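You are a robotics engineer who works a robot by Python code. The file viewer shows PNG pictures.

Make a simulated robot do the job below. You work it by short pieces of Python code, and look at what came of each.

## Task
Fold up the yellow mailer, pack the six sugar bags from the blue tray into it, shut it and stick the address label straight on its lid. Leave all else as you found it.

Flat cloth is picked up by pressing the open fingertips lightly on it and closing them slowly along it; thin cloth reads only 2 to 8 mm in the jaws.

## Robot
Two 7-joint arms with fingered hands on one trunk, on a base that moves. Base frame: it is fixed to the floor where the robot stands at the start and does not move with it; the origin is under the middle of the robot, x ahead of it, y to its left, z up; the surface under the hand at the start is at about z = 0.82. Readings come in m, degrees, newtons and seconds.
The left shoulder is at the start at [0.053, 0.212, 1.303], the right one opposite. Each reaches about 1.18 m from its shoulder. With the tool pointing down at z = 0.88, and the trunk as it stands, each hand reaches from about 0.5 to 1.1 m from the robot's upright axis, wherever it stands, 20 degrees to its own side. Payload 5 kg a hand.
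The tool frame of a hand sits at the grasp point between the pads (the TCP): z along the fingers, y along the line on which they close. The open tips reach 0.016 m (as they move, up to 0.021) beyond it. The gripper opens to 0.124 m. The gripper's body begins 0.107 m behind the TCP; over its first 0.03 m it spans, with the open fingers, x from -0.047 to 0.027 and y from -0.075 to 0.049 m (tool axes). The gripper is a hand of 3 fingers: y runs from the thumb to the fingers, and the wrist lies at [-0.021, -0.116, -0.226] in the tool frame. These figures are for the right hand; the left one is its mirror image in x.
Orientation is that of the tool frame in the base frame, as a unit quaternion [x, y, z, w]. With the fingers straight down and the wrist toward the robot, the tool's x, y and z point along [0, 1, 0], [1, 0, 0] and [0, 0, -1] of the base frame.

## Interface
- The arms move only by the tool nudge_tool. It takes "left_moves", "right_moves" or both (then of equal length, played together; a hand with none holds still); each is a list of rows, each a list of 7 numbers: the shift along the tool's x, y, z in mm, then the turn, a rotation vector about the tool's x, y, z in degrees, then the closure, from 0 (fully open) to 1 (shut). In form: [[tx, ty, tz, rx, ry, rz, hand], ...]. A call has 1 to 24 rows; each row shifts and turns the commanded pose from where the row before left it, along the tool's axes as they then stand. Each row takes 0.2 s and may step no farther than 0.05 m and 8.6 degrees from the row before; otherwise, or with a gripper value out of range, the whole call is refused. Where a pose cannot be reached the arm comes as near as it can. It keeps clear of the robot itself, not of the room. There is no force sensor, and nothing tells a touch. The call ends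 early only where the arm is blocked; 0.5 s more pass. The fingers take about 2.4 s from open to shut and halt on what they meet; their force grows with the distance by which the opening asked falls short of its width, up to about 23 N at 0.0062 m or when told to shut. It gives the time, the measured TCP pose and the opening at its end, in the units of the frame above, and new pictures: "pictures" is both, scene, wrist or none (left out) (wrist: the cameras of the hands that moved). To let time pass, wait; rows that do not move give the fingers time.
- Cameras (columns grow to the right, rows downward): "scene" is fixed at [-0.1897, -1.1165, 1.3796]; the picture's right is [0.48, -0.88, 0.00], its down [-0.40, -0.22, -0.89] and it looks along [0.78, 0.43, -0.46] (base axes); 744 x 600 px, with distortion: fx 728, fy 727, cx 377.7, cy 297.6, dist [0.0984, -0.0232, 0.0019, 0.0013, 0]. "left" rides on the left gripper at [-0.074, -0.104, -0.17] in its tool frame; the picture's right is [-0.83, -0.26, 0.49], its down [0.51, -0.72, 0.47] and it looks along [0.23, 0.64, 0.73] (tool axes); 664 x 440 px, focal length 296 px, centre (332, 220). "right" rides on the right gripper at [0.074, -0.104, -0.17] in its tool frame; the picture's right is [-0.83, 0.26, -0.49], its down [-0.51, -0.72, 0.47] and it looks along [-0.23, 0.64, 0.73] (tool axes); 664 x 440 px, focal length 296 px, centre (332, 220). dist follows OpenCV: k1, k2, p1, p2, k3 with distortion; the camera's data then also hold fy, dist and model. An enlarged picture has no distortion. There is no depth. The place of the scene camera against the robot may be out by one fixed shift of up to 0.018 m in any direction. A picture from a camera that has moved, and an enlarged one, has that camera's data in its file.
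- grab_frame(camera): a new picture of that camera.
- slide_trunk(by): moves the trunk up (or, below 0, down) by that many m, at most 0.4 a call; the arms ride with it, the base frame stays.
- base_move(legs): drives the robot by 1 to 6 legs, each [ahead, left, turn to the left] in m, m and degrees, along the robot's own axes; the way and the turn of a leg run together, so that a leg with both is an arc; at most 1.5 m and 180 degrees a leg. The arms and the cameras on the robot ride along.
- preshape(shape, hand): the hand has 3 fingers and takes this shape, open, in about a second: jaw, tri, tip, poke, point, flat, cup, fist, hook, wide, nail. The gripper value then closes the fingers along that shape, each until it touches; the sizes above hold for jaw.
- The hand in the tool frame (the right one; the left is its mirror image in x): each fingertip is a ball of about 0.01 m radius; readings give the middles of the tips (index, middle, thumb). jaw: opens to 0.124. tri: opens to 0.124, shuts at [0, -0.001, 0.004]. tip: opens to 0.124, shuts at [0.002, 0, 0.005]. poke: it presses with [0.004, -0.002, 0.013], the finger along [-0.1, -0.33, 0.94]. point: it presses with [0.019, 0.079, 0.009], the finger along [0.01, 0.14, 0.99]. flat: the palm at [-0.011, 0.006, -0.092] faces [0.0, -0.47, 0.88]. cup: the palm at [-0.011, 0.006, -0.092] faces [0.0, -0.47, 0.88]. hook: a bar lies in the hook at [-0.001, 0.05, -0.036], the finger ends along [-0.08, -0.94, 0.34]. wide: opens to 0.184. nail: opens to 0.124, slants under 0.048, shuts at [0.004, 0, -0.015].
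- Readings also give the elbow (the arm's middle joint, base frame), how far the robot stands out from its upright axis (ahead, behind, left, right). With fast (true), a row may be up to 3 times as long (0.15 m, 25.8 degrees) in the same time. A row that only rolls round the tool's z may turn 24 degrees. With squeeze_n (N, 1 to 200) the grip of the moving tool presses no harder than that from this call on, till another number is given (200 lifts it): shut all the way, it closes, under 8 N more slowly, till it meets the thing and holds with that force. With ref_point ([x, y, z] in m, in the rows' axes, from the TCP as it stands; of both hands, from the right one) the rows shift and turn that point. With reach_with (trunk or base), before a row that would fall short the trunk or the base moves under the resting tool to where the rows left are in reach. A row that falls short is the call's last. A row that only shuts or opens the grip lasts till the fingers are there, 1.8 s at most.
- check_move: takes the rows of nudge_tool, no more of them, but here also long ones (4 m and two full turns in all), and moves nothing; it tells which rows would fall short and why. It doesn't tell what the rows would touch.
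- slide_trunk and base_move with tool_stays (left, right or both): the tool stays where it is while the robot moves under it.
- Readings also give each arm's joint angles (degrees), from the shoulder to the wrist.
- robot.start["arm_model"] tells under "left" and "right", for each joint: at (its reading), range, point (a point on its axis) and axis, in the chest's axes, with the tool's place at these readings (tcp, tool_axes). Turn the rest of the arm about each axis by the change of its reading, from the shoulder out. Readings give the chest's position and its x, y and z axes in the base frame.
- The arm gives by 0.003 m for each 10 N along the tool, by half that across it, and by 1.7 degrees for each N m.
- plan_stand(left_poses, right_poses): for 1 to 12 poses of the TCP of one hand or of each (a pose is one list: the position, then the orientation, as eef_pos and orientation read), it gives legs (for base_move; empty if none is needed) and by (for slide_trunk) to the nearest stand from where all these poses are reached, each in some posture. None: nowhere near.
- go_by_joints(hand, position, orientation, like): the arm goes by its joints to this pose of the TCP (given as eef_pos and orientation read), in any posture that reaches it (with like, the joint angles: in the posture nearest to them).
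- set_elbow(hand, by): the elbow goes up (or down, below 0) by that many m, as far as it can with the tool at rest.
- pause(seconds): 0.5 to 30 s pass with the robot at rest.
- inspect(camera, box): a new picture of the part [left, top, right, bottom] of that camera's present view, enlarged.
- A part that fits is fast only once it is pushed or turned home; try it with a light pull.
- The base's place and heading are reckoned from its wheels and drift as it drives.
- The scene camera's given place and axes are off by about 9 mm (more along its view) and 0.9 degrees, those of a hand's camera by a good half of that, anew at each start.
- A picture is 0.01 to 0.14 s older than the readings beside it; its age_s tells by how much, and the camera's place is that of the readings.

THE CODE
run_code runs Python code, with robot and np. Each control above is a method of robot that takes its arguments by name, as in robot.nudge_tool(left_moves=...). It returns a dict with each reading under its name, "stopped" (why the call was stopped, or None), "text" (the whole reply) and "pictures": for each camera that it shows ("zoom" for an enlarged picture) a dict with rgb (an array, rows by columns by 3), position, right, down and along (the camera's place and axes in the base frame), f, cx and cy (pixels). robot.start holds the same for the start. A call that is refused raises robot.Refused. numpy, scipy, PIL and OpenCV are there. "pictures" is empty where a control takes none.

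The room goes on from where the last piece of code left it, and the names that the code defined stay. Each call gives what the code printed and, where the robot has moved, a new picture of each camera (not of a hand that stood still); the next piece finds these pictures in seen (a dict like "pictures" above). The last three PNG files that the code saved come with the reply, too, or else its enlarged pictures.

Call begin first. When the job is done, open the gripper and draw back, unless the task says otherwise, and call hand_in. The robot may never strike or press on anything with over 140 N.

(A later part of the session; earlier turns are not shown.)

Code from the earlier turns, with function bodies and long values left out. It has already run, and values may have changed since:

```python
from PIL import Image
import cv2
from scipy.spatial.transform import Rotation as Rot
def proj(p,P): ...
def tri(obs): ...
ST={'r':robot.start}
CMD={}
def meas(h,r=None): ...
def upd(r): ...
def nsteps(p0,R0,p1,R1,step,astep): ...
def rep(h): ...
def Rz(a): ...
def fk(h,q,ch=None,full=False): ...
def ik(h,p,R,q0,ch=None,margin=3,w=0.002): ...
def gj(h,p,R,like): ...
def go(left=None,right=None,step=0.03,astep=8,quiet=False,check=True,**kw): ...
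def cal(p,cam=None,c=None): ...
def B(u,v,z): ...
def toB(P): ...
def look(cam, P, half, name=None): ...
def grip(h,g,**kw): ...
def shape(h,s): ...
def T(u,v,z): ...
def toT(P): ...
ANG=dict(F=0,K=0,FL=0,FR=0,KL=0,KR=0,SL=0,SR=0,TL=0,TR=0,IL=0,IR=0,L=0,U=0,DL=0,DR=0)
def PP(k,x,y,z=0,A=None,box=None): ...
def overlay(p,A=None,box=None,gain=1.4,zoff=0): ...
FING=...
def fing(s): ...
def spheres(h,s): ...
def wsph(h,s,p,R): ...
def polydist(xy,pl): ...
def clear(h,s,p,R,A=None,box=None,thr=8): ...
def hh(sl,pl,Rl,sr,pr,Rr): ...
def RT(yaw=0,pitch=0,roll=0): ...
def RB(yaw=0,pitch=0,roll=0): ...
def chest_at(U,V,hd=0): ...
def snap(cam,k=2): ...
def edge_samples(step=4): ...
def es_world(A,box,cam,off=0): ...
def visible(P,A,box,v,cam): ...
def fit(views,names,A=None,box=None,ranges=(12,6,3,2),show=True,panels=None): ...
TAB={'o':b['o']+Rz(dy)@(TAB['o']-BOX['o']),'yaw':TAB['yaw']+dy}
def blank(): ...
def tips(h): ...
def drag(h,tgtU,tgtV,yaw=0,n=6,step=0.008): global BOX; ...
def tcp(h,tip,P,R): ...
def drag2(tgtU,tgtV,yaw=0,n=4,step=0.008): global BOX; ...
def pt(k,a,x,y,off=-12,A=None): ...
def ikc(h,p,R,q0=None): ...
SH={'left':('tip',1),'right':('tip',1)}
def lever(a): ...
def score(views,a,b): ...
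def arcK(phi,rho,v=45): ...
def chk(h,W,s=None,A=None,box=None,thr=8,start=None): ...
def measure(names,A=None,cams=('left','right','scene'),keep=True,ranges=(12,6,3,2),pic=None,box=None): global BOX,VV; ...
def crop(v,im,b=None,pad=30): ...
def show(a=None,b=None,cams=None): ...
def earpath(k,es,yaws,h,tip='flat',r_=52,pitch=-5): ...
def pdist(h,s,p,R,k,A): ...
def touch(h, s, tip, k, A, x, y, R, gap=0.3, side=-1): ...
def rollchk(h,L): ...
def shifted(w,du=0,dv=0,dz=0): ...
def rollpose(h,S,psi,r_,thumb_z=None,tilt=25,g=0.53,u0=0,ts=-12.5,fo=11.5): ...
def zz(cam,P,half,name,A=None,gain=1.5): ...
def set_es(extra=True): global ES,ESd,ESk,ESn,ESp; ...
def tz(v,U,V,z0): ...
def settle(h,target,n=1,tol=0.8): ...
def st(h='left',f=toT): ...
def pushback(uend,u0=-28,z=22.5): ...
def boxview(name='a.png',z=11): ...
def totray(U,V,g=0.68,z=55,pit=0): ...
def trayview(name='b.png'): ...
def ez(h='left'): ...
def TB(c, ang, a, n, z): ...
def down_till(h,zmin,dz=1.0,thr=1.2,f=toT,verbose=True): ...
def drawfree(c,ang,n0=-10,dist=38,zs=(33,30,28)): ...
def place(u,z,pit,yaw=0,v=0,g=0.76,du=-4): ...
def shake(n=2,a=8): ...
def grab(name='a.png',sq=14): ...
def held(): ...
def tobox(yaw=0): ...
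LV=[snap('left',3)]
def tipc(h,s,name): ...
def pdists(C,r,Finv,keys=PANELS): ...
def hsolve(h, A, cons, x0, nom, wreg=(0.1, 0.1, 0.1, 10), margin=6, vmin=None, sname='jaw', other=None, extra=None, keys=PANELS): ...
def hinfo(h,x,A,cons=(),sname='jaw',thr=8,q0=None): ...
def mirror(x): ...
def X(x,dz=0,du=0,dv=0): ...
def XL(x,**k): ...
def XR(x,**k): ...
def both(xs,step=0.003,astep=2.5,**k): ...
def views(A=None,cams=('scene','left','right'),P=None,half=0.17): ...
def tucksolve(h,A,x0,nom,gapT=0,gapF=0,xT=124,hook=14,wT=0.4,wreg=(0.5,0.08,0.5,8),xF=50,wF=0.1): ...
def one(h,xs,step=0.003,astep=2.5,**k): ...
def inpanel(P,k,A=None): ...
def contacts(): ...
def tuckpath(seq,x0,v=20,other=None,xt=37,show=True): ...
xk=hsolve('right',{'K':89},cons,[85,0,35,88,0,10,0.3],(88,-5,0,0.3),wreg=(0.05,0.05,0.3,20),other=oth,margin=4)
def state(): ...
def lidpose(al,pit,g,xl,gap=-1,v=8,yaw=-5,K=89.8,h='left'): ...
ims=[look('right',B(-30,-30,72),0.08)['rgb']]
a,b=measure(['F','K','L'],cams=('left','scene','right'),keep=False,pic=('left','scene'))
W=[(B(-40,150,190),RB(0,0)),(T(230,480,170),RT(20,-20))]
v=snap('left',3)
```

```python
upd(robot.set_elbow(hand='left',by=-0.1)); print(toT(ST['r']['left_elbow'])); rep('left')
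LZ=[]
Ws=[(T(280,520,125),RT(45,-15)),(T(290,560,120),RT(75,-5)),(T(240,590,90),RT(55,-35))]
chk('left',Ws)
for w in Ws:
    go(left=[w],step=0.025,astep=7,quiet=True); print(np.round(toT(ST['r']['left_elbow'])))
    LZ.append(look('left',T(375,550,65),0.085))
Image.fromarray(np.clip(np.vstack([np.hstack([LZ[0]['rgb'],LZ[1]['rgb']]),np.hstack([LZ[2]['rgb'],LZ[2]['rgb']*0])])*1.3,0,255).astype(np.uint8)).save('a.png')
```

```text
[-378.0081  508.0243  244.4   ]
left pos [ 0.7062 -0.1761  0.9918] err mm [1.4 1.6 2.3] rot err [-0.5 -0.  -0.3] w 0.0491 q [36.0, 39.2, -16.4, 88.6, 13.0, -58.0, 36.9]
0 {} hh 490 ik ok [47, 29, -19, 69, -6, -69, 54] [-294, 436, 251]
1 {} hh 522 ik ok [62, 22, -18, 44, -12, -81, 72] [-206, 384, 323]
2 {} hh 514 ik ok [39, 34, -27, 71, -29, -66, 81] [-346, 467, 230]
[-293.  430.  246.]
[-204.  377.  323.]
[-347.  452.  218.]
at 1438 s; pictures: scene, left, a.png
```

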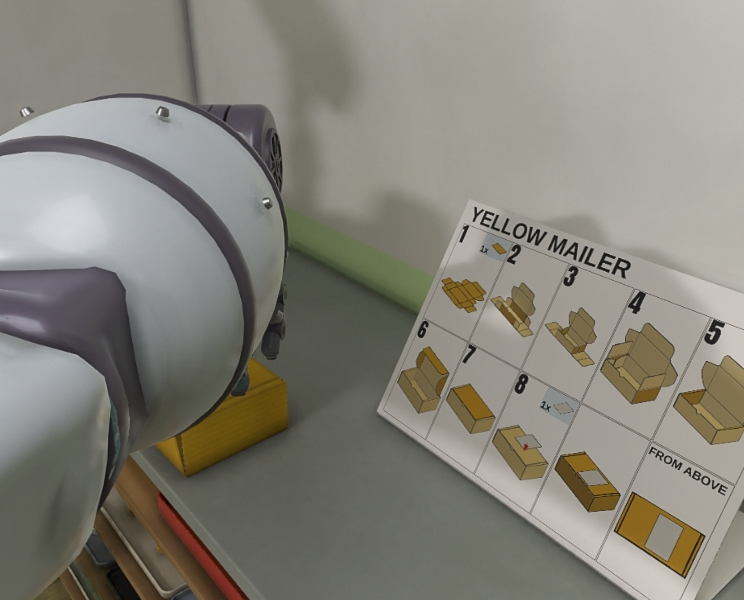

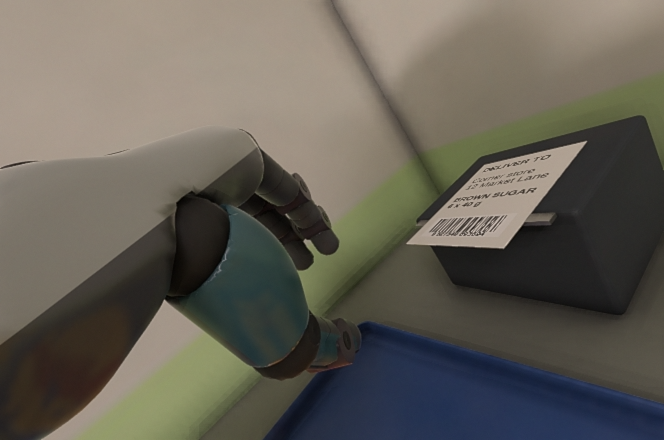

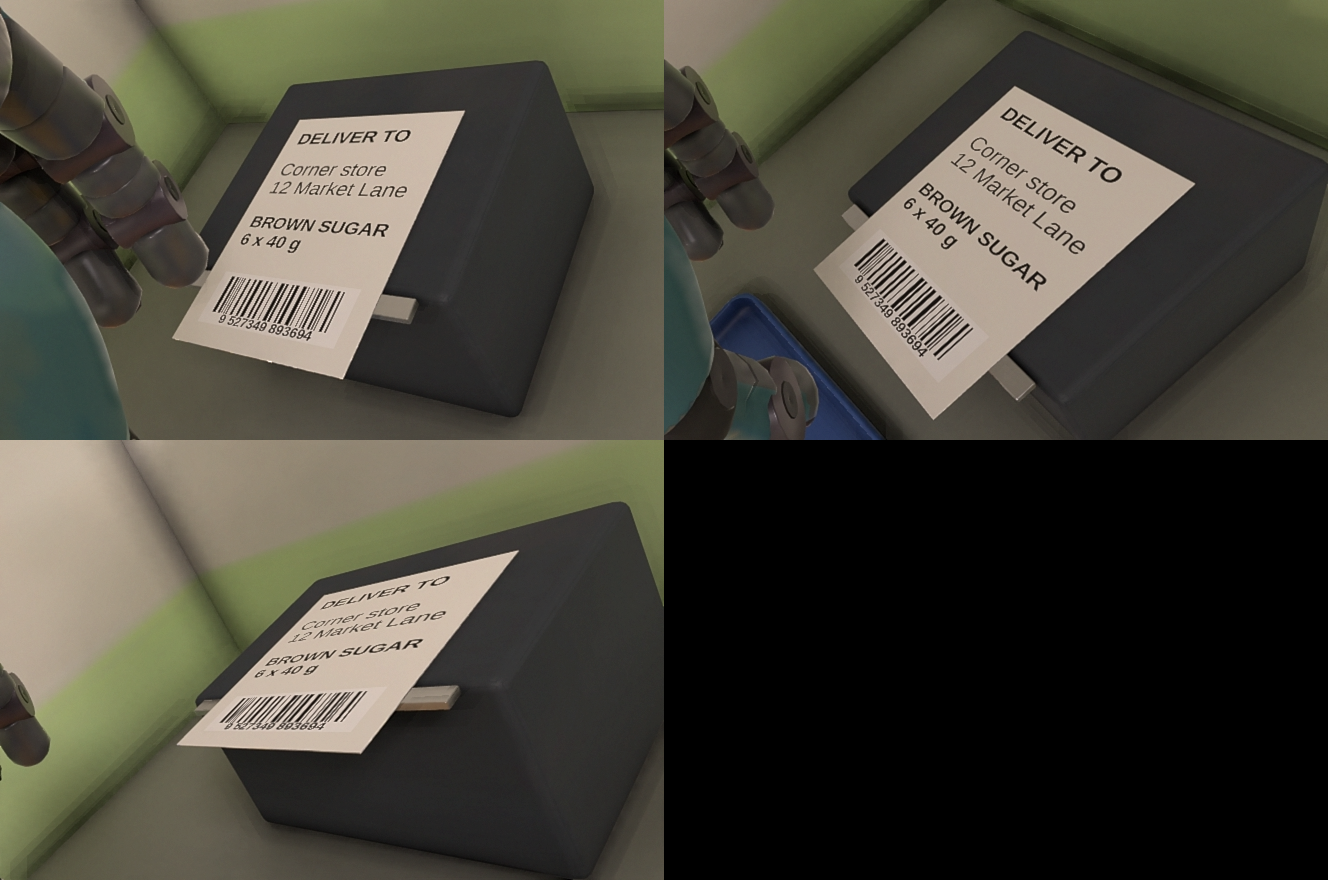

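```python
obs={'NL':[(173,339),(814-664,269),(177,744-440)],'NR':[(343,379),(933-664,420),(361,753-440)],'FR':[(465,111),(1196-664,184),(519,551-440)],'FL':[(299,120),(1015-664,86),(323,596-440)],
'plateFR_top':[(410,311),(1021-664,396),(450,699-440)],'plateBR_top':[(417,298),(1035-664,383),(461,686-440)],'dispFRtop':[(446,300),(1060-664,398),(497,684-440)],'dispBRtop':[(541,63),(1324-664,162),(624,505-440)]}
LP={}
for k,uv in obs.items():
    Xp,e=tri([(cal(z),np.array(p,float)) for z,p in zip(LZ,uv)]); LP[k]=Xp; print(k,np.round(toT(Xp),1),np.round(np.array(e)*1000,1))
print('w',np.linalg.norm(LP['NL']-LP['NR'])*1000,np.linalg.norm(LP['FL']-LP['FR'])*1000,'l',np.linalg.norm(LP['NL']-LP['FL'])*1000,np.linalg.norm(LP['NR']-LP['FR'])*1000)
d=toT(LP['FL'])+toT(LP['FR'])-toT(LP['NL'])-toT(LP['NR']); print('yaw',np.degrees(np.arctan2(d[1],d[0])),'slope',np.degrees(np.arctan2(d[2],np.hypot(d[0],d[1]))))
d=toT(LP['FL'])-toT(LP['FR'])+toT(LP['NL'])-toT(LP['NR']); print('yaw2',np.degrees(np.arctan2(-d[0],d[1])))
for s in FING: print(s,[np.round(np.array(c),0).tolist() for c in FING[s]])
```

```text
NL [307.4 583.3  74.8] [0.4 0.8 0.7]
NR [308.8 507.5  74.8] [0.1 0.8 0.9]
FR [422.9 510.6  74.9] [0.4 1.1 1.1]
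FL [421.2 586.9  75.1] [0.4 1.3 1.1]
plateFR_top [335.6 496.7  73.9] [0.9 0.9 1.2]
plateBR_top [341.3 496.7  73.7] [0.4 0.7 0.7]
dispFRtop [343.7 489.4  71.8] [0.7 0.3 1. ]
dispBRtop [450.7 492.3  71.3] [0.4 0.6 0.5]
w 75.72816809898428 76.37912307398742 l 113.84380369899073 114.07359960886667
yaw 1.690270148350379 slope 0.08134575381025459
yaw2 1.1964100276262353
jaw0 [[[-10.0, 37.0, -98.0, 11.0], [-9.0, 55.0, -43.0, 11.0], [-9.0, 66.0, -12.0, 10.0], [-9.0, 70.0, 4.0, 10.0]], [[14.0, 42.0, -98.0, 11.0], [15.0, 77.0, -50.0, 11.0], [15.0, 77.0, -14.0, 10.0], [16.0, 72.0, 5.0, 10.0]], [[-5.0, -38.0, -118.0, 19.0], [-4.0, -50.0, -88.0, 20.0], [-3.0, -58.0, -62.0, 15.0], [-1.0, -69.0, -21.0, 12.0], [0.0, -73.0, 3.0, 11.0]]]
jaw6 [[[-10, 37, -98, 11], [-9, 51, -43, 11], [-8, 44, -10, 10], [-8, 35, 5, 10]], [[14.0, 42.0, -98.0, 11.0], [15.0, 62.0, -42.0, 11.0], [15.0, 48.0, -7.0, 10.0], [15.0, 34.0, 5.0, 10.0]], [[-5.0, -38.0, -118.0, 19.0], [-4.0, -48.0, -88.0, 20.0], [-3.0, -56.0, -62.0, 15.0], [-1.0, -49.0, -19.0, 12.0], [0.0, -36.0, 4.0, 11.0]]]
jaw10 [[[-10, 37, -98, 11], [-9, 22, -41, 11], [-8, 11, -11, 10], [-8, 8, 5, 10]], [[14.0, 42.0, -98.0, 11.0], [15.0, 41.0, -36.0, 11.0], [15.0, 22.0, -6.0, 10.0], [16.0, 8.0, 4.0, 10.0]], [[-5.0, -38.0, -118.0, 19.0], [-4.0, -36.0, -88.0, 20.0], [-3.0, -38.0, -59.0, 15.0], [-1.0, -22.0, -18.0, 12.0], [0.0, -9.0, 3.0, 11.0]]]
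flat [[[-10.0, 37.0, -98.0, 11.0], [-13.0, 82.0, -64.0, 11.0], [-15.0, 106.0, -41.0, 10.0], [-16.0, 119.0, -30.0, 10.0]], [[14.0, 42.0, -98.0, 11.0], [15.0, 90.0, -62.0, 11.0], [15.0, 117.0, -37.0, 10.0], [15.0, 131.0, -24.0, 10.0]], [[-10.0, -35.0, -118.0, 19.0], [-25.0, -15.0, -104.0, 20.0], [-40.0, 4.0, -89.0, 15.0], [-56.0, 42.0, -68.0, 12.0], [-66.0, 62.0, -57.0, 11.0]]]
hook [[[-10.0, 37.0, -98.0, 11.0], [-11.0, 72.0, -58.0, 11.0], [-12.0, 62.0, -25.0, 10.0], [-12.0, 43.0, -19.0, 10.0]], [[14.0, 42.0, -98.0, 11.0], [15.0, 80.0, -53.0, 11.0], [15.0, 68.0, -17.0, 10.0], [15.0, 51.0, -9.0, 10.0]], [[-10.0, -35.0, -118.0, 19.0], [-25.0, -15.0, -104.0, 20.0], [-38.0, 2.0, -86.0, 15.0], [-53.0, 41.0, -64.0, 12.0], [-62.0, 60.0, -52.0, 11.0]]]
point [[[-10.0, 37.0, -98.0, 11.0], [-15.0, 67.0, -49.0, 11.0], [-18.0, 77.0, -18.0, 10.0], [-19.0, 79.0, -1.0, 10.0]], [[14.0, 42.0, -98.0, 11.0], [15.0, 30.0, -36.0, 11.0], [15.0, -8.0, -42.0, 10.0], [15.0, -8.0, -67.0, 10.0]], [[-8.0, -38.0, -118.0, 19.0], [-12.0, -30.0, -95.0, 20.0], [-17.0, -18.0, -70.0, 17.0], [-21.0, 18.0, -41.0, 12.0], [-23.0, 42.0, -33.0, 11.0]]]
poke [[[-10.0, 37.0, -98.0, 11.0], [-7.0, 20.0, -41.0, 11.0], [-5.0, 10.0, -11.0, 10.0], [-4.0, 4.0, 5.0, 10.0]], [[14.0, 42.0, -98.0, 11.0], [14.0, 41.0, -36.0, 11.0], [13.0, 4.0, -35.0, 10.0], [13.0, -5.0, -54.0, 10.0]], [[-5.0, -38.0, -118.0, 19.0], [-7.0, -48.0, -88.0, 20.0], [-10.0, -57.0, -63.0, 15.0], [-14.0, -26.0, -31.0, 12.0], [-17.0, 0.0, -43.0, 11.0]]]
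nail7 [[[-10.0, 37.0, -98.0, 11.0], [-7.0, 64.0, -47.0, 11.0], [-5.0, 48.0, -19.0, 10.0], [-4.0, 29.0, -15.0, 10.0]], [[14.0, 42.0, -98.0, 11.0], [14.0, 38.0, -36.0, 11.0], [13.0, 3.0, -36.0, 10.0], [12.0, -4.0, -56.0, 10.0]], [[-5.0, -38.0, -118.0, 19.0], [-4.0, -48.0, -88.0, 20.0], [-3.0, -56.0, -64.0, 15.0], [-3.0, -58.0, -23.0, 12.0], [-3.0, -29.0, -16.0, 10.0]]]
tip10 [[[-10.0, 37.0, -98.0, 11.0], [-7.0, 21.0, -41.0, 11.0], [-5.0, 11.0, -11.0, 10.0], [-4.0, 7.0, 5.0, 10.0]], [[14.0, 42.0, -98.0, 11.0], [14.0, 30.0, -36.0, 11.0], [13.0, -4.0, -46.0, 10.0], [12.0, -3.0, -69.0, 10.0]], [[-5.0, -38.0, -118.0, 19.0], [-4.0, -36.0, -88.0, 20.0], [-3.0, -39.0, -59.0, 15.0], [-1.0, -22.0, -19.0, 12.0], [0.0, -9.0, 3.0, 11.0]]]
at 1438 s; pictures: none, as the robot has not moved
```

```python
LAB={'n':(toT(LP['NL'])+toT(LP['NR']))/2,'yaw':1.5}
def TL_(a,n,z):  # along label from its near edge
    r=np.radians(LAB['yaw']); c=LAB['n']; return T(c[0]+a*np.cos(r)-n*np.sin(r),c[1]+a*np.sin(r)+n*np.cos(r),z)
RL=RT(181.5,83)
path=[(TL_(-70,0,95),RL),(TL_(6,0,75),RL),(TL_(-110,0,110),RL),(T(120,300,150),RT(181.5,80)),(B(-55,0,130),RB(180,78)),(B(-55,0,95),RB(180,76))]
rng=np.random.default_rng(0); sols=[]
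for i in range(40):
    q0=np.r_[35,35,-25,90,rng.uniform(-160,160),rng.choice([-50,50]),rng.uniform(-170,170)]
    q,e=ik('left',*path[0],q0,w=0.004)
    if e<0.1 and not any(np.abs(q[4:]-s[4:]).max()<40 for s in sols): sols.append(q)
for q in sols:
    print('---')
    for p,R in path:
        q,e=ik('left',p,R,q,w=0.004); print('%.2f'%e,np.round(q).astype(int).tolist(),np.round(toT(fk('left',q,None,True)[2][3])).astype(int).tolist())
rep('left')
```

```text
---
0.00 [42, 54, -44, 78, 44, -37, -155] [-400, 587, 323]
0.00 [50, 45, -46, 60, 50, -35, -167] [-328, 531, 311]
0.00 [36, 59, -41, 86, 42, -39, -150] [-436, 610, 336]
0.00 [34, 49, -42, 113, 22, -67, -129] [-417, 561, 275]
0.00 [36, 23, -56, 116, 2, -90, -119] [-355, 376, 172]
0.00 [35, 23, -57, 113, 2, -88, -119] [-364, 375, 166]
---
0.00 [55, 59, -67, 78, -135, 30, 37] [-379, 608, 384]
0.00 [61, 49, -69, 60, -124, 27, 23] [-311, 554, 365]
0.00 [51, 64, -64, 86, -138, 32, 42] [-414, 630, 396]
0.00 [49, 56, -63, 113, -156, 62, 63] [-383, 594, 352]
0.01 [70, 31, -95, 116, -161, 84, 93] [-213, 432, 356]
0.00 [68, 31, -96, 113, -161, 82, 93] [-217, 428, 344]
---
0.00 [29, 25, 6, 78, 29, -58, 169] [-398, 420, 169]
0.00 [40, 23, 3, 60, 29, -51, 164] [-322, 402, 206]
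0.00 [24, 24, 10, 86, 29, -62, 169] [-431, 416, 152]
0.00 [19, -5, 11, 113, 1, -80, 169] [-462, 181, 96]
5.79 [5, -20, -8, 119, -16, -76, 169] [-572, 45, 109]
5.77 [4, -20, -7, 116, -15, -74, 169] [-577, 45, 108]
---
0.00 [71, -14, 91, 78, 161, 64, -82] [-167, 134, 344]
0.00 [71, -7, 90, 60, 158, 54, -76] [-159, 187, 348]
0.00 [72, -16, 93, 86, 161, 69, -86] [-166, 113, 355]
5.58 [112, -20, 144, 109, 147, 57, -124] [-139, 70, 642]
27.26 [106, -20, 144, 109, 133, 79, -124] [-133, 70, 598]
26.85 [102, -20, 144, 104, 134, 76, -122] [-132, 70, 567]
left pos [ 0.7581 -0.0776  0.9127] err mm [2.4 2.1 3.2] rot err [-0.4 -0.3  0. ] w 0.0491 q [38.4, 31.5, -21.9, 70.1, -31.0, -64.2, 78.3]
at 1438 s; pictures: none, as the robot has not moved
```

```python
q=np.array(ST['r']['left_joint angles']); 
def ikseq(h,W,q,show=True):
    p,R=W[0][:2]
    for i,w in enumerate(W):
        n=nsteps(p,R,w[0],w[1],0.02,8); rv=Rot.from_matrix(R.T@w[1]).as_rotvec()
        for t in np.linspace(0,1,n+1)[1:]: q,e=ik(h,p+(w[0]-p)*t,R@Rot.from_rotvec(rv*t).as_matrix(),q,w=0.004)
        p,R=w[:2]; pts=fk(h,q,None,True)[2]
        if show: print(i,'%.2f'%e,np.round(q).astype(int).tolist(),'elb',np.round(toT(pts[3])).astype(int).tolist(),'wr',np.round(toT(pts[5])).astype(int).tolist())
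    return q
for sg in(1,-1):
    R0=RT(10,-55)
    W=[meas('left'),(T(170,400,230),R0)]+[(T(170,400,230-abs(f)*0.3),RT(10,-55-abs(f)/180*25)@Rz(sg*f)) for f in(45,90,135,180)]+[(TL_(-50,-10,90),RT(191.5,83)),(TL_(6,0,75),RT(191.5,83)),(TL_(-40,0,90),RT(191.5,83)),(T(200,420,130),RT(191.5,80)),(B(-55,0,130),RB(190,78))]
    print('sg',sg); ikseq('left',W,q)
```

```text
sg 1
0 0.00 [38, 32, -22, 70, -31, -64, 78] elb [-347, 453, 219] wr [95, 422, 211]
1 0.00 [20, 48, -24, 106, -36, -38, 83] elb [-484, 560, 243] wr [-81, 377, 264]
2 0.00 [25, 59, -31, 101, -51, -11, 72] elb [-483, 616, 318] wr [-73, 456, 266]
3 0.01 [62, 71, -76, 99, -57, 0, 56] elb [-428, 653, 453] wr [-47, 479, 309]
4 0.01 [117, 59, -144, 101, 12, -10, -29] elb [-329, 612, 618] wr [-28, 433, 346]
5 0.00 [114, 50, -144, 104, 29, -41, -75] elb [-270, 566, 624] wr [-25, 344, 329]
6 0.00 [100, 47, -141, 76, 23, -23, -73] elb [-247, 549, 545] wr [57, 471, 232]
7 0.00 [97, 39, -144, 62, 31, -14, -74] elb [-207, 501, 524] wr [113, 483, 217]
8 0.00 [100, 46, -142, 74, 24, -21, -73] elb [-242, 544, 544] wr [67, 482, 232]
9 0.00 [108, 47, -143, 96, 28, -37, -72] elb [-247, 548, 594] wr [6, 359, 283]
10 0.00 [99, 16, -128, 113, 37, -77, -52] elb [-122, 322, 549] wr [-152, -37, 290]
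sg -1
0 0.00 [38, 32, -22, 70, -31, -64, 78] elb [-347, 453, 219] wr [95, 422, 211]
1 0.00 [20, 48, -24, 106, -36, -38, 83] elb [-484, 560, 243] wr [-81, 377, 264]
2 0.00 [18, 24, -12, 104, -49, -55, 105] elb [-474, 403, 132] wr [-59, 292, 240]
3 0.00 [22, 6, -1, 102, -48, -67, 126] elb [-435, 264, 106] wr [-23, 248, 270]
4 0.00 [28, -7, 13, 103, -34, -74, 143] elb [-392, 164, 123] wr [-8, 270, 317]
5 0.00 [34, -15, 31, 104, -10, -79, 155] elb [-355, 107, 153] wr [-25, 344, 329]
6 0.00 [41, -2, 37, 76, -1, -61, 152] elb [-303, 221, 172] wr [57, 471, 232]
7 0.00 [47, 2, 37, 62, -2, -53, 153] elb [-264, 251, 207] wr [113, 483, 217]
8 0.00 [42, -1, 37, 74, 0, -60, 151] elb [-295, 231, 179] wr [67, 482, 232]
9 0.00 [35, -13, 33, 96, -9, -72, 156] elb [-346, 123, 154] wr [6, 359, 283]
10 10.48 [5, -20, -7, 120, -17, -75, 169] elb [-575, 46, 108] wr [-168, 63, 281]
at 1438 s; pictures: none, as the robot has not moved
```

```python
go(left=[(T(190,520,170),RT(35,-30)),(T(130,300,230),RT(8,-30))],step=0.03,astep=7)
q0=np.array(ST['r']['left_joint angles']); tgt=(T(150,330,190),RT(188,78))
q1,e=ik('left',*tgt,np.array([38,45,-42,105,25,-60,-135.]),w=0.004); print(np.round(q1),e)
for t in np.linspace(0,1,7):
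    P,Rr,pts,ax=fk('left',q0+(q1-q0)*t,None,True); C,r,lab=wsph('left',('jaw',0.6),P,Rr); Ct=toT(C)
    print(np.round(toT(P)),'elb',np.round(toT(pts[3])),'zmin %.0f Vmax %.0f Vmin %.0f'%((Ct[:,2]-r).min(),(Ct[:,1]+r).max(),(Ct[:,1]-r).min()))
W=[tgt,(TL_(-50,-8,88),RT(188.5,83)),(TL_(6,0,75),RT(188.5,83)),(TL_(-40,0,90),RT(188.5,83)),(T(200,420,130),RT(188.5,80)),(B(-55,0,130),RB(187,78)),(B(-55,0,95),RB(187,76))]
ikseq('left',W,q1);
```

```text
left pos [ 0.5456 -0.3031  1.0513] err mm [1.6 3.2 1.8] rot err [-0.3 -0.4 -0.1] w 0.0491 q [28.9, 45.1, -26.6, 116.6, 2.6, -62.0, 52.2]
[  39.   48.  -40.  110.   25.  -75. -129.] 0.0007251253210611852
[130. 303. 231.] elb [-432.  541.  244.] zmin 198 Vmax 346 Vmin 185
[122. 320. 208.] elb [-424.  543.  250.] zmin 181 Vmax 343 Vmin 202
[118. 339. 197.] elb [-416.  544.  257.] zmin 179 Vmax 373 Vmin 236
[121. 352. 195.] elb [-408.  546.  263.] zmin 164 Vmax 392 Vmin 233
[130. 356. 197.] elb [-401.  548.  270.] zmin 154 Vmax 394 Vmin 232
[141. 348. 197.] elb [-393.  550.  277.] zmin 142 Vmax 398 Vmin 231
[150. 330. 190.] elb [-387.  551.  284.] zmin 127 Vmax 403 Vmin 230
0 0.00 [39, 48, -40, 110, 25, -75, -129] elb [-387, 551, 284] wr [-42, 281, 350]
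1 0.00 [41, 48, -40, 76, 34, -43, -147] elb [-379, 555, 294] wr [54, 484, 230]
2 0.00 [48, 42, -42, 62, 38, -39, -155] elb [-326, 516, 295] wr [110, 493, 217]
3 0.00 [43, 48, -40, 73, 35, -42, -149] elb [-370, 551, 297] wr [64, 492, 232]
4 0.00 [38, 49, -39, 96, 27, -59, -135] elb [-397, 559, 286] wr [3, 369, 283]
5 0.00 [36, 20, -56, 114, -2, -95, -115] elb [-352, 349, 163] wr [-155, -27, 290]
6 0.00 [35, 20, -56, 111, -2, -93, -115] elb [-361, 349, 158] wr [-149, -26, 262]
at 1441 s; pictures: scene, left
```

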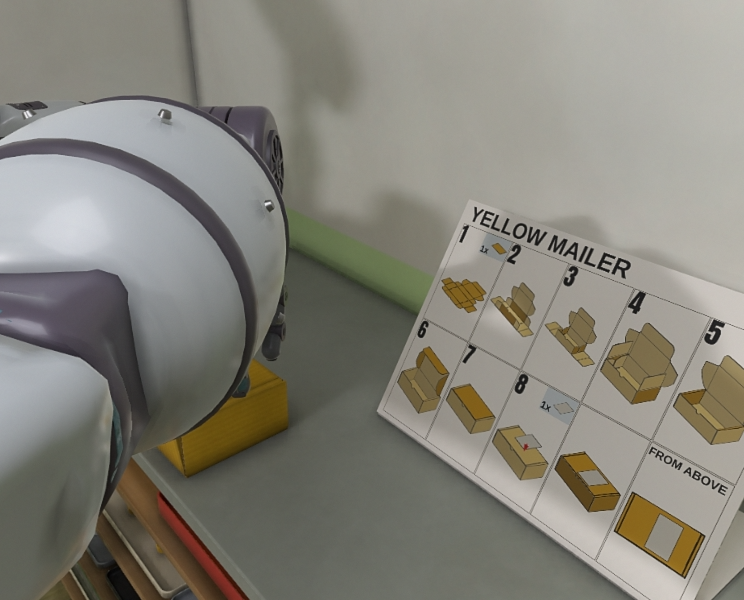

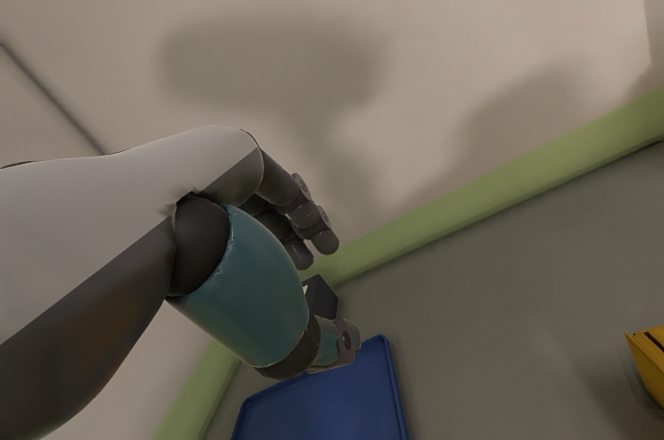

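```python
gj('left',*tgt,q1); print(toT(ST['r']['left_elbow']))
shape('left','tip'); SH['left']=('tip',0.0)
for g in(0.6,0.8,0.87,0.93):
    grip('left',g,squeeze_n=200); upd(robot.pause(seconds=0.5)); print(g,ST['r']['left_width'],np.round(np.array(ST['r']['left_fingertips'])*1000,1).tolist())
SH['left']=('tip',0.93)
go(right=[(T(120,-60,190),RT(75,-35))],step=0.025,astep=7); print(toT(ST['r']['right_elbow']))
look('right',meas('left')[0],0.06,'a.png'); look('left',meas('left')[0],0.05,'b.png');
```

```text
left pos [ 0.5739 -0.2868  1.0098] err mm [ 0.  -0.7  0.3] rot err [-0.2  0.1 -0. ] w 0.0491 q [40.1, 48.4, -41.5, 109.6, 25.9, -73.7, -127.7]
elbow [0.1628, 0.1274, 1.1122]
[-387.1808  556.7872  292.7   ]
0.6 0.0498 [[-0.3, 34.7, 5.4], [13.7, -5.3, -57.3], [0.4, -35.2, 3.0]]
0.8 0.0262 [[-2.2, 21.8, 4.9], [12.9, -3.8, -57.3], [-0.3, -23.5, 3.3]]
0.87 0.0154 [[-2.0, 16.6, 5.5], [12.6, -4.4, -55.8], [-0.2, -18.6, 3.3]]
0.93 0.0083 [[-2.7, 14.6, 6.3], [12.6, -3.4, -57.0], [0.5, -15.6, 3.7]]
right pos [ 0.3999 -0.6383  1.0086] err mm [ 1.6 -2.7 -0.9] rot err [ 0.   0.  -0.1] w 0.0448 q [54.4, 41.7, -54.4, 86.1, 121.6, -44.5, -68.6]
[-298.1603 -504.4973  314.2   ]
at 1458 s; pictures: scene, right, left, a.png, b.png
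```

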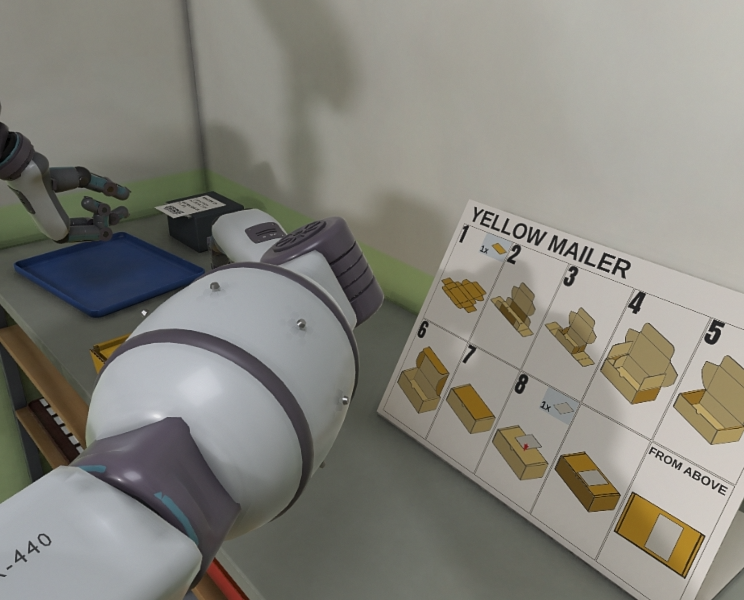

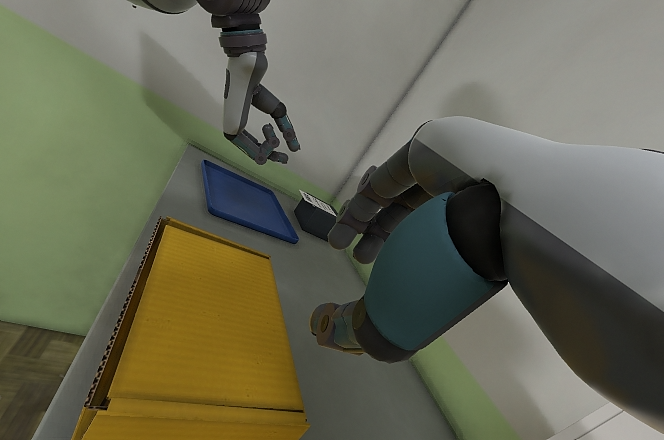

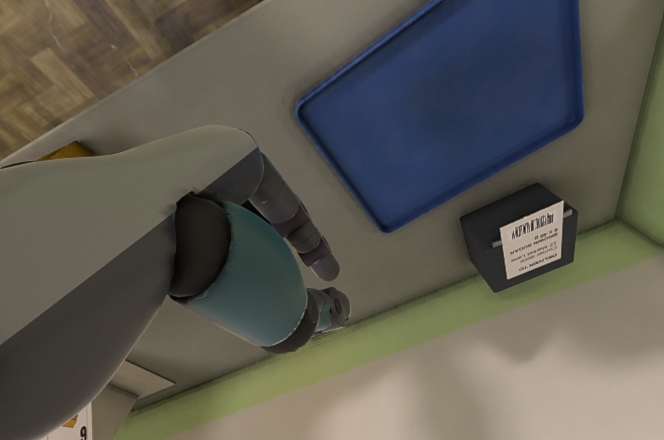

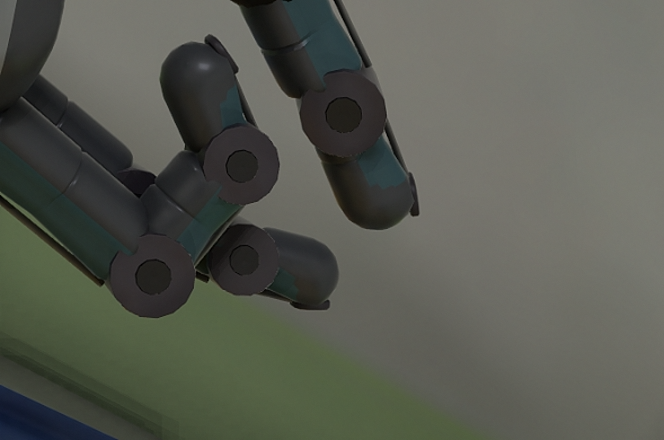

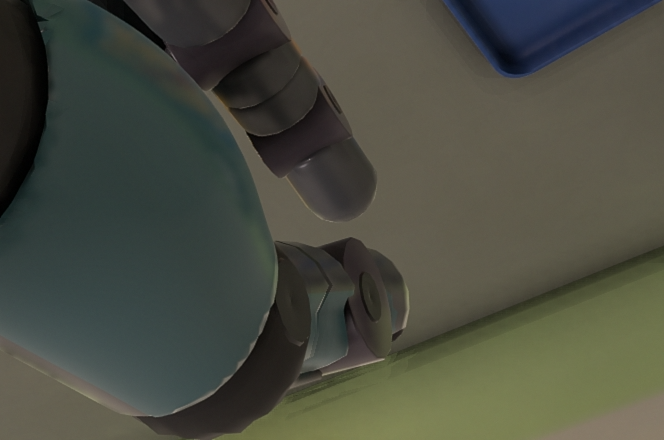

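```python
PC=np.array([-1.2,-0.5,5.0])
RG=RT(181.5+7,83)@Rz(-8)
def pinch_at(P,R): return (P-R@PC/1000,R)
def mid(h='left'): t=tips(h); return (t[0]+t[2])/2
W=[(*pinch_at(TL_(-90,-60,130),RG),0.8),(*pinch_at(TL_(-50,-6,85),RG),0.8),(*pinch_at(TL_(-22,-3,75),RG),0.8)]
SH['left']=('tip',0.8); ikseq('left',[meas('left')]+W+[pinch_at(TL_(11.5,0,75),RG)],np.array(ST['r']['left_joint angles']))
go(left=W[:1],step=0.02,astep=5); print(toT(ST['r']['left_elbow']))
go(left=W[1:],step=0.01,astep=5); print(toT(ST['r']['left_elbow']),toT(mid()))
def labview(cam,name,corners=None,half=0.09,P=None):
    z=look(cam,TL_(35,0,75) if P is None else P,half); im=np.clip(z['rgb']*1.3,0,255).astype(np.uint8).copy()
    C=np.array([LP[k] for k in('NL','NR','FR','FL')]) if corners is None else corners
    cv2.polylines(im,[np.round((proj(cal(z),C)-0.5)*16).astype(np.int32)],True,(255,0,0),1,cv2.LINE_AA,4)
    Image.fromarray(im).resize((im.shape[1]*2,im.shape[0]*2),Image.LANCZOS).save(name); return z
labview('left','a.png'); labview('right','b.png',half=0.1); labview('scene','c.png',half=0.1);
```

```text
0 0.00 [40, 48, -41, 109, 26, -74, -128] elb [-385, 556, 290] wr [-41, 283, 350]
1 0.00 [37, 52, -37, 90, 35, -47, -136] elb [-412, 580, 303] wr [9, 445, 275]
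2 0.00 [41, 49, -39, 76, 41, -39, -146] elb [-386, 563, 299] wr [47, 500, 230]
3 0.00 [44, 46, -41, 69, 44, -37, -151] elb [-360, 543, 295] wr [75, 504, 220]
4 0.00 [49, 43, -42, 61, 47, -36, -156] elb [-327, 521, 299] wr [108, 508, 220]
left pos [ 0.6914 -0.1704  0.95  ] err mm [0.1 0.5 0.2] rot err [-0.2 -0.   0.2] w 0.0244 q [36.8, 52.5, -37.4, 90.1, 34.6, -47.0, -135.6]
[-413.5436  582.6208  300.8   ]
left pos [ 0.7742 -0.1408  0.8946] err mm [-0.9  1.  -0.2] rot err [-0.1 -0.   0.3] w 0.0244 q [44.4, 46.6, -41.7, 68.7, 43.7, -37.0, -150.0]
[-360.5193  546.3137  298.6   ] [283.6952 541.8658  74.6298]
at 1463 s; pictures: scene, left, a.png, b.png, c.png
```

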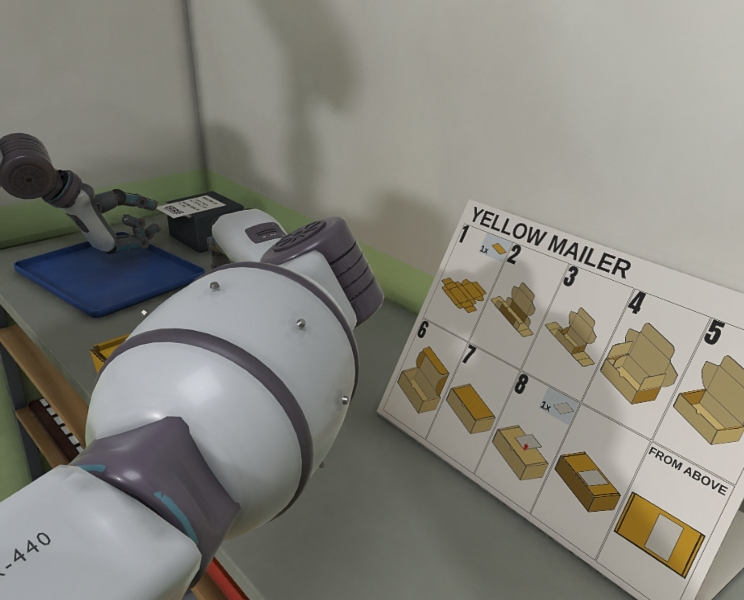

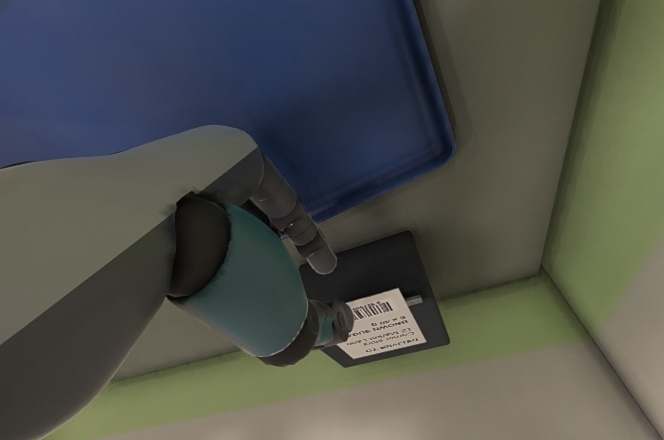

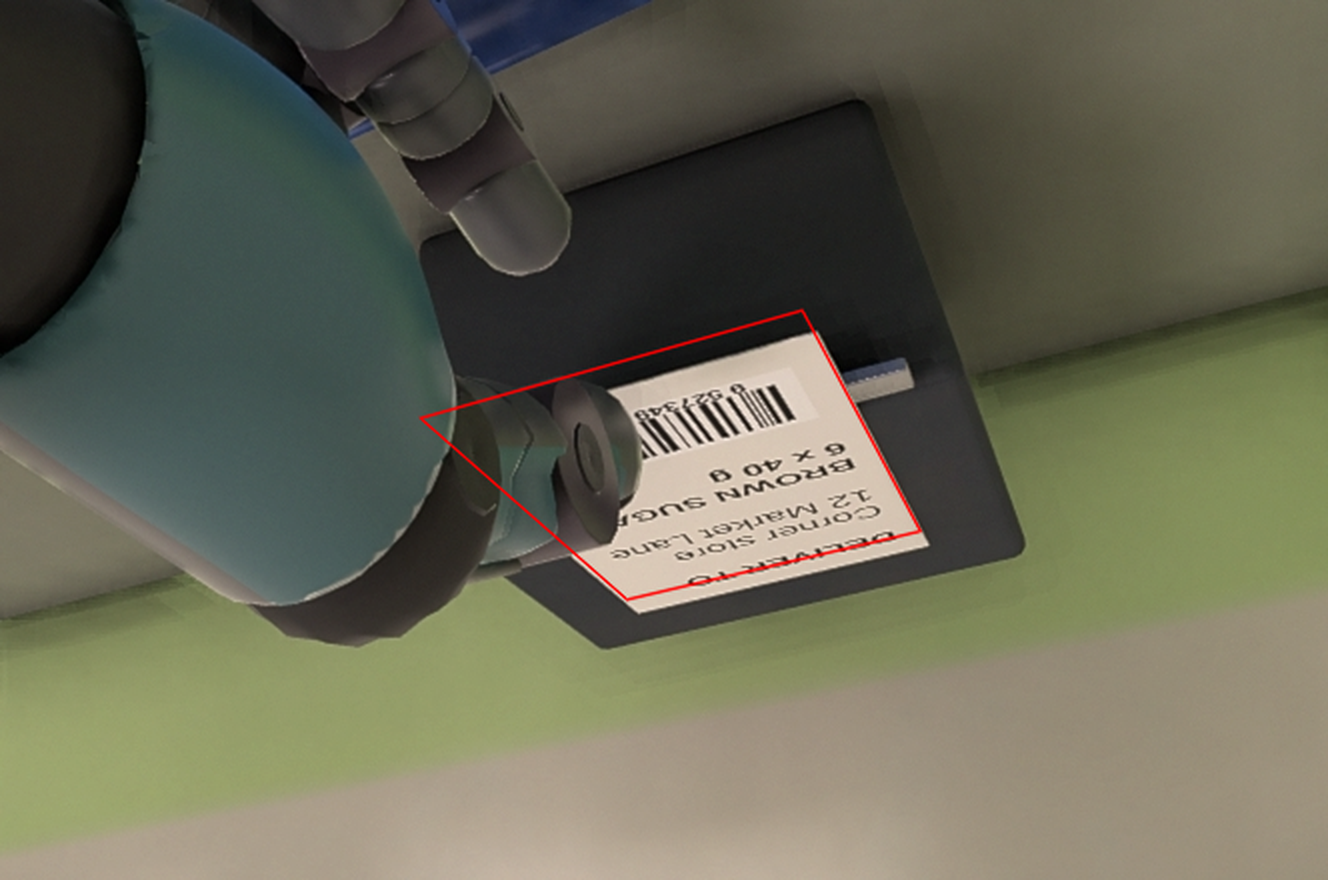

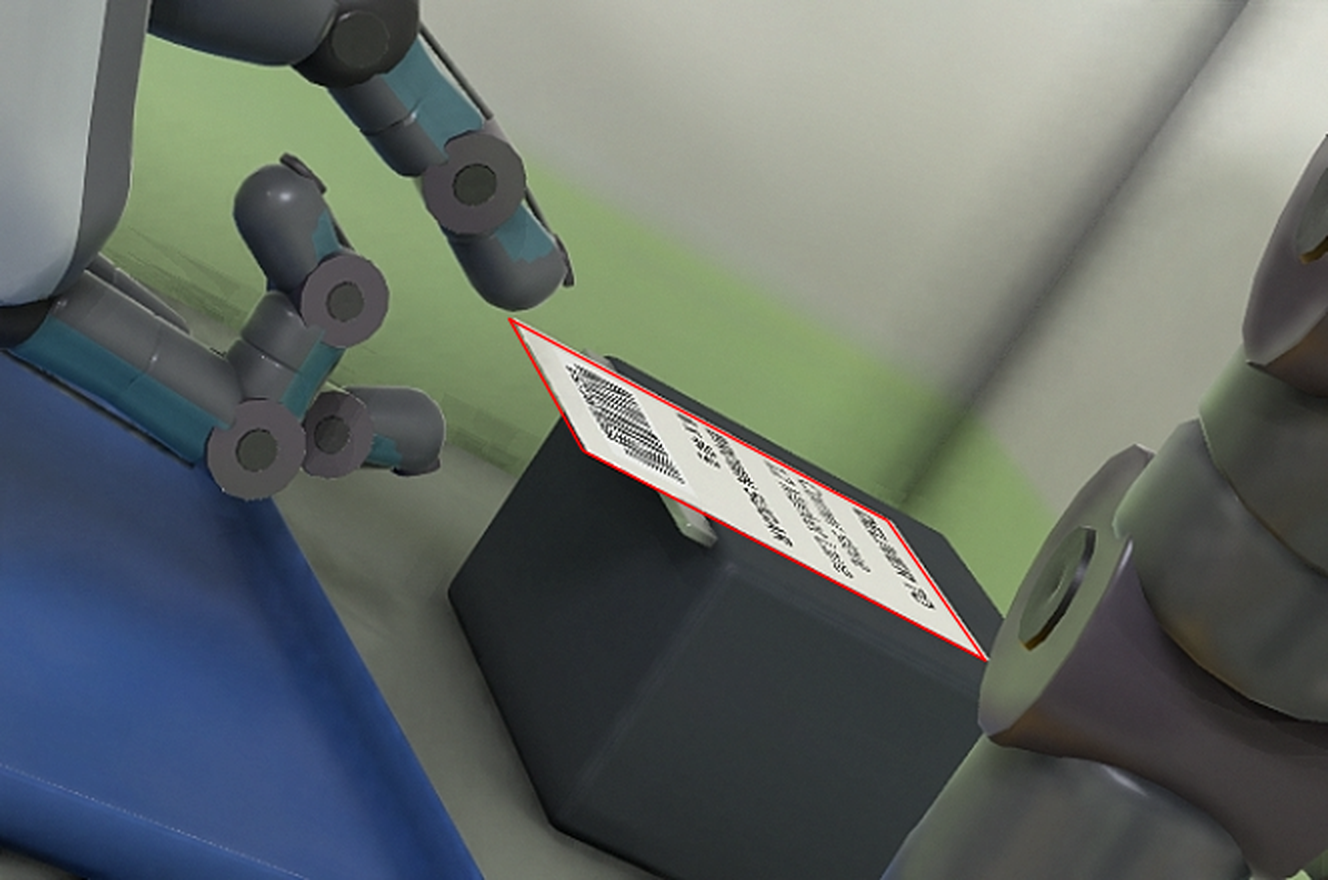

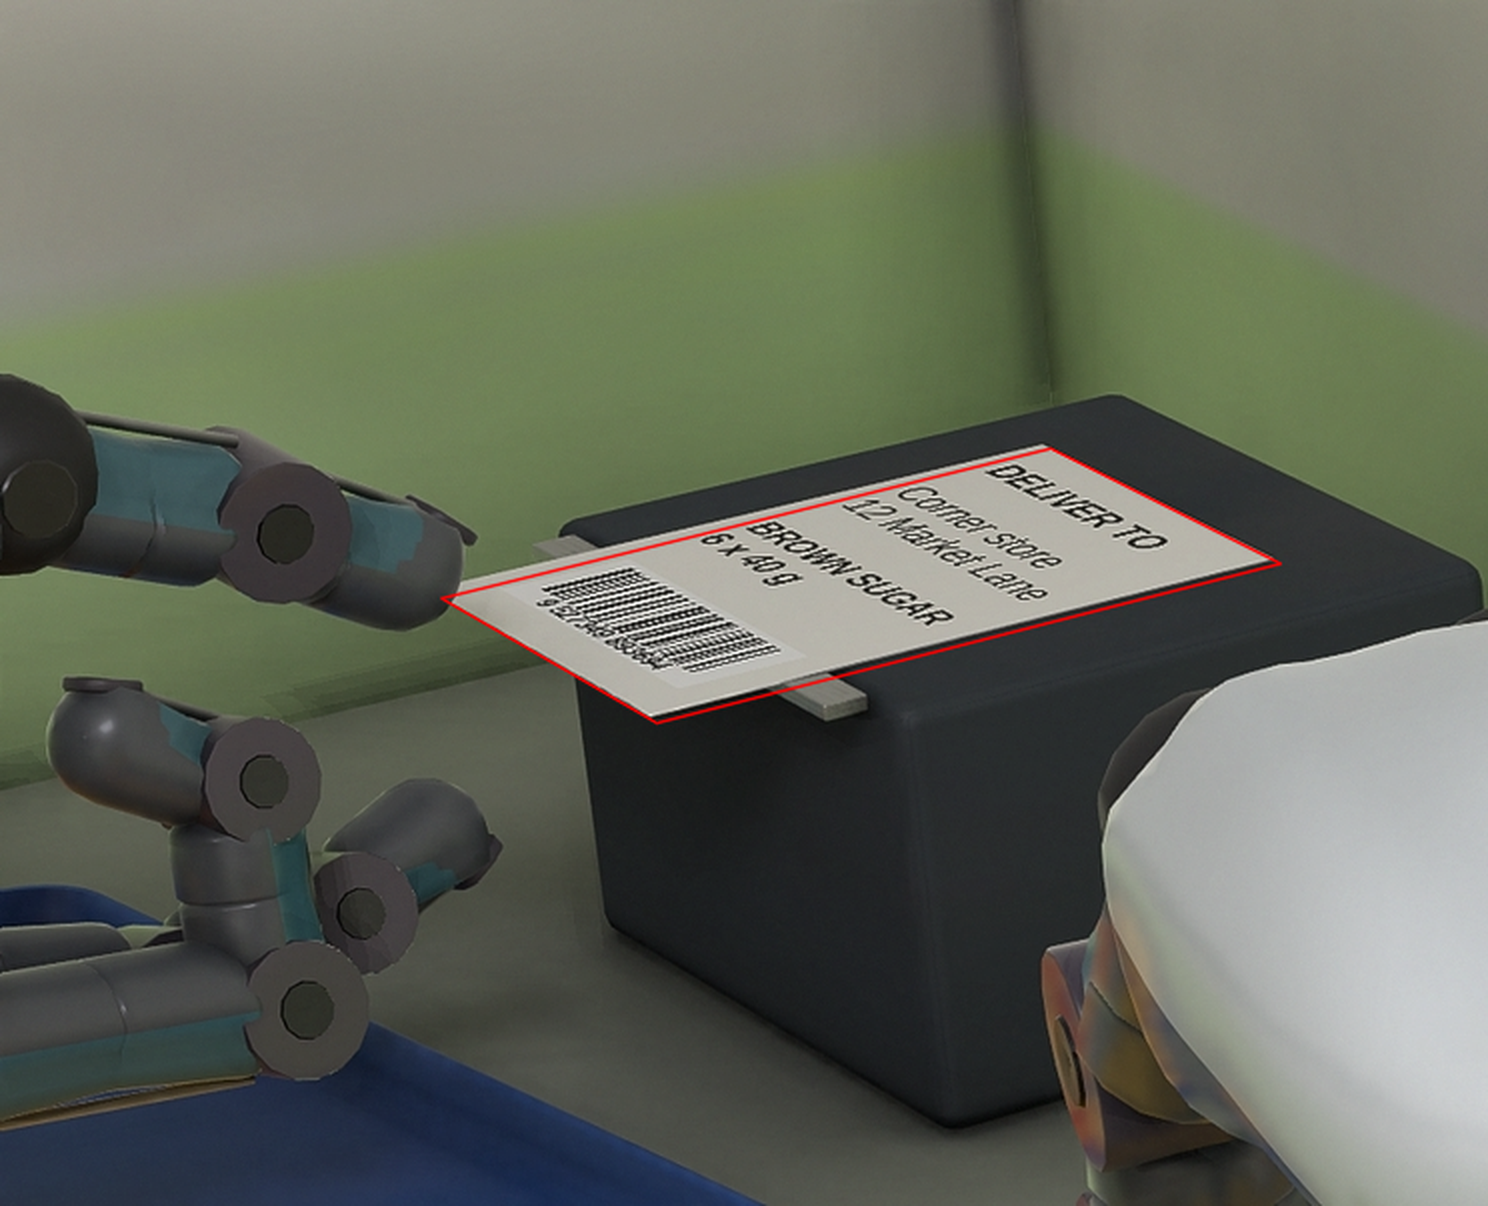

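```python
def tipview(cam,name,P=None,half=0.045,corners=True):
    z=look(cam,mid() if P is None else P,half); im=np.clip(z['rgb']*1.5,0,255).astype(np.uint8).copy(); q=cal(z)
    for t,r in zip(tips('left')[[0,2]],(9.5,10.5)):
        uv=proj(q,t); rr=q['f']*r/1000/np.dot(t-q['position'],q['along'])
        cv2.circle(im,tuple(np.round((uv-0.5)*16).astype(int)),int(rr*16),(0,255,255),1,cv2.LINE_AA,4)
    if corners is not None:
        C=np.array([LP[k] for k in('NL','NR','FR','FL')]) if corners is True else corners
        cv2.polylines(im,[np.round((proj(q,C)-0.5)*16).astype(np.int32)],True,(255,0,0),1,cv2.LINE_AA,4)
    if name: Image.fromarray(im).save(name)
    return z,im
go(left=[pinch_at(TL_(-5,-1,77),RG)],step=0.005,quiet=True); print(toT(mid()))
zr,i1=tipview('right',None); zs,i2=tipview('scene',None); zl,i3=tipview('left',None)
Image.fromarray(np.hstack([i1,i3])).save('a.png'); Image.fromarray(i2).save('b.png')
for z in(zr,zs,zl): q=cal(z); print(np.round(toT(q['position'])),'px/mm',q['f']/1000/np.dot(mid()-q['position'],q['along']))
```

```text
[302.3228 543.8786  77.3298]
[   1. -215.  263.] px/mm 4.751703588800273
[-235. -741.  572.] px/mm 6.652756861988576
[138. 602. 189.] px/mm 4.885411295804645
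at 1464 s; pictures: scene, left, a.png, b.png
```

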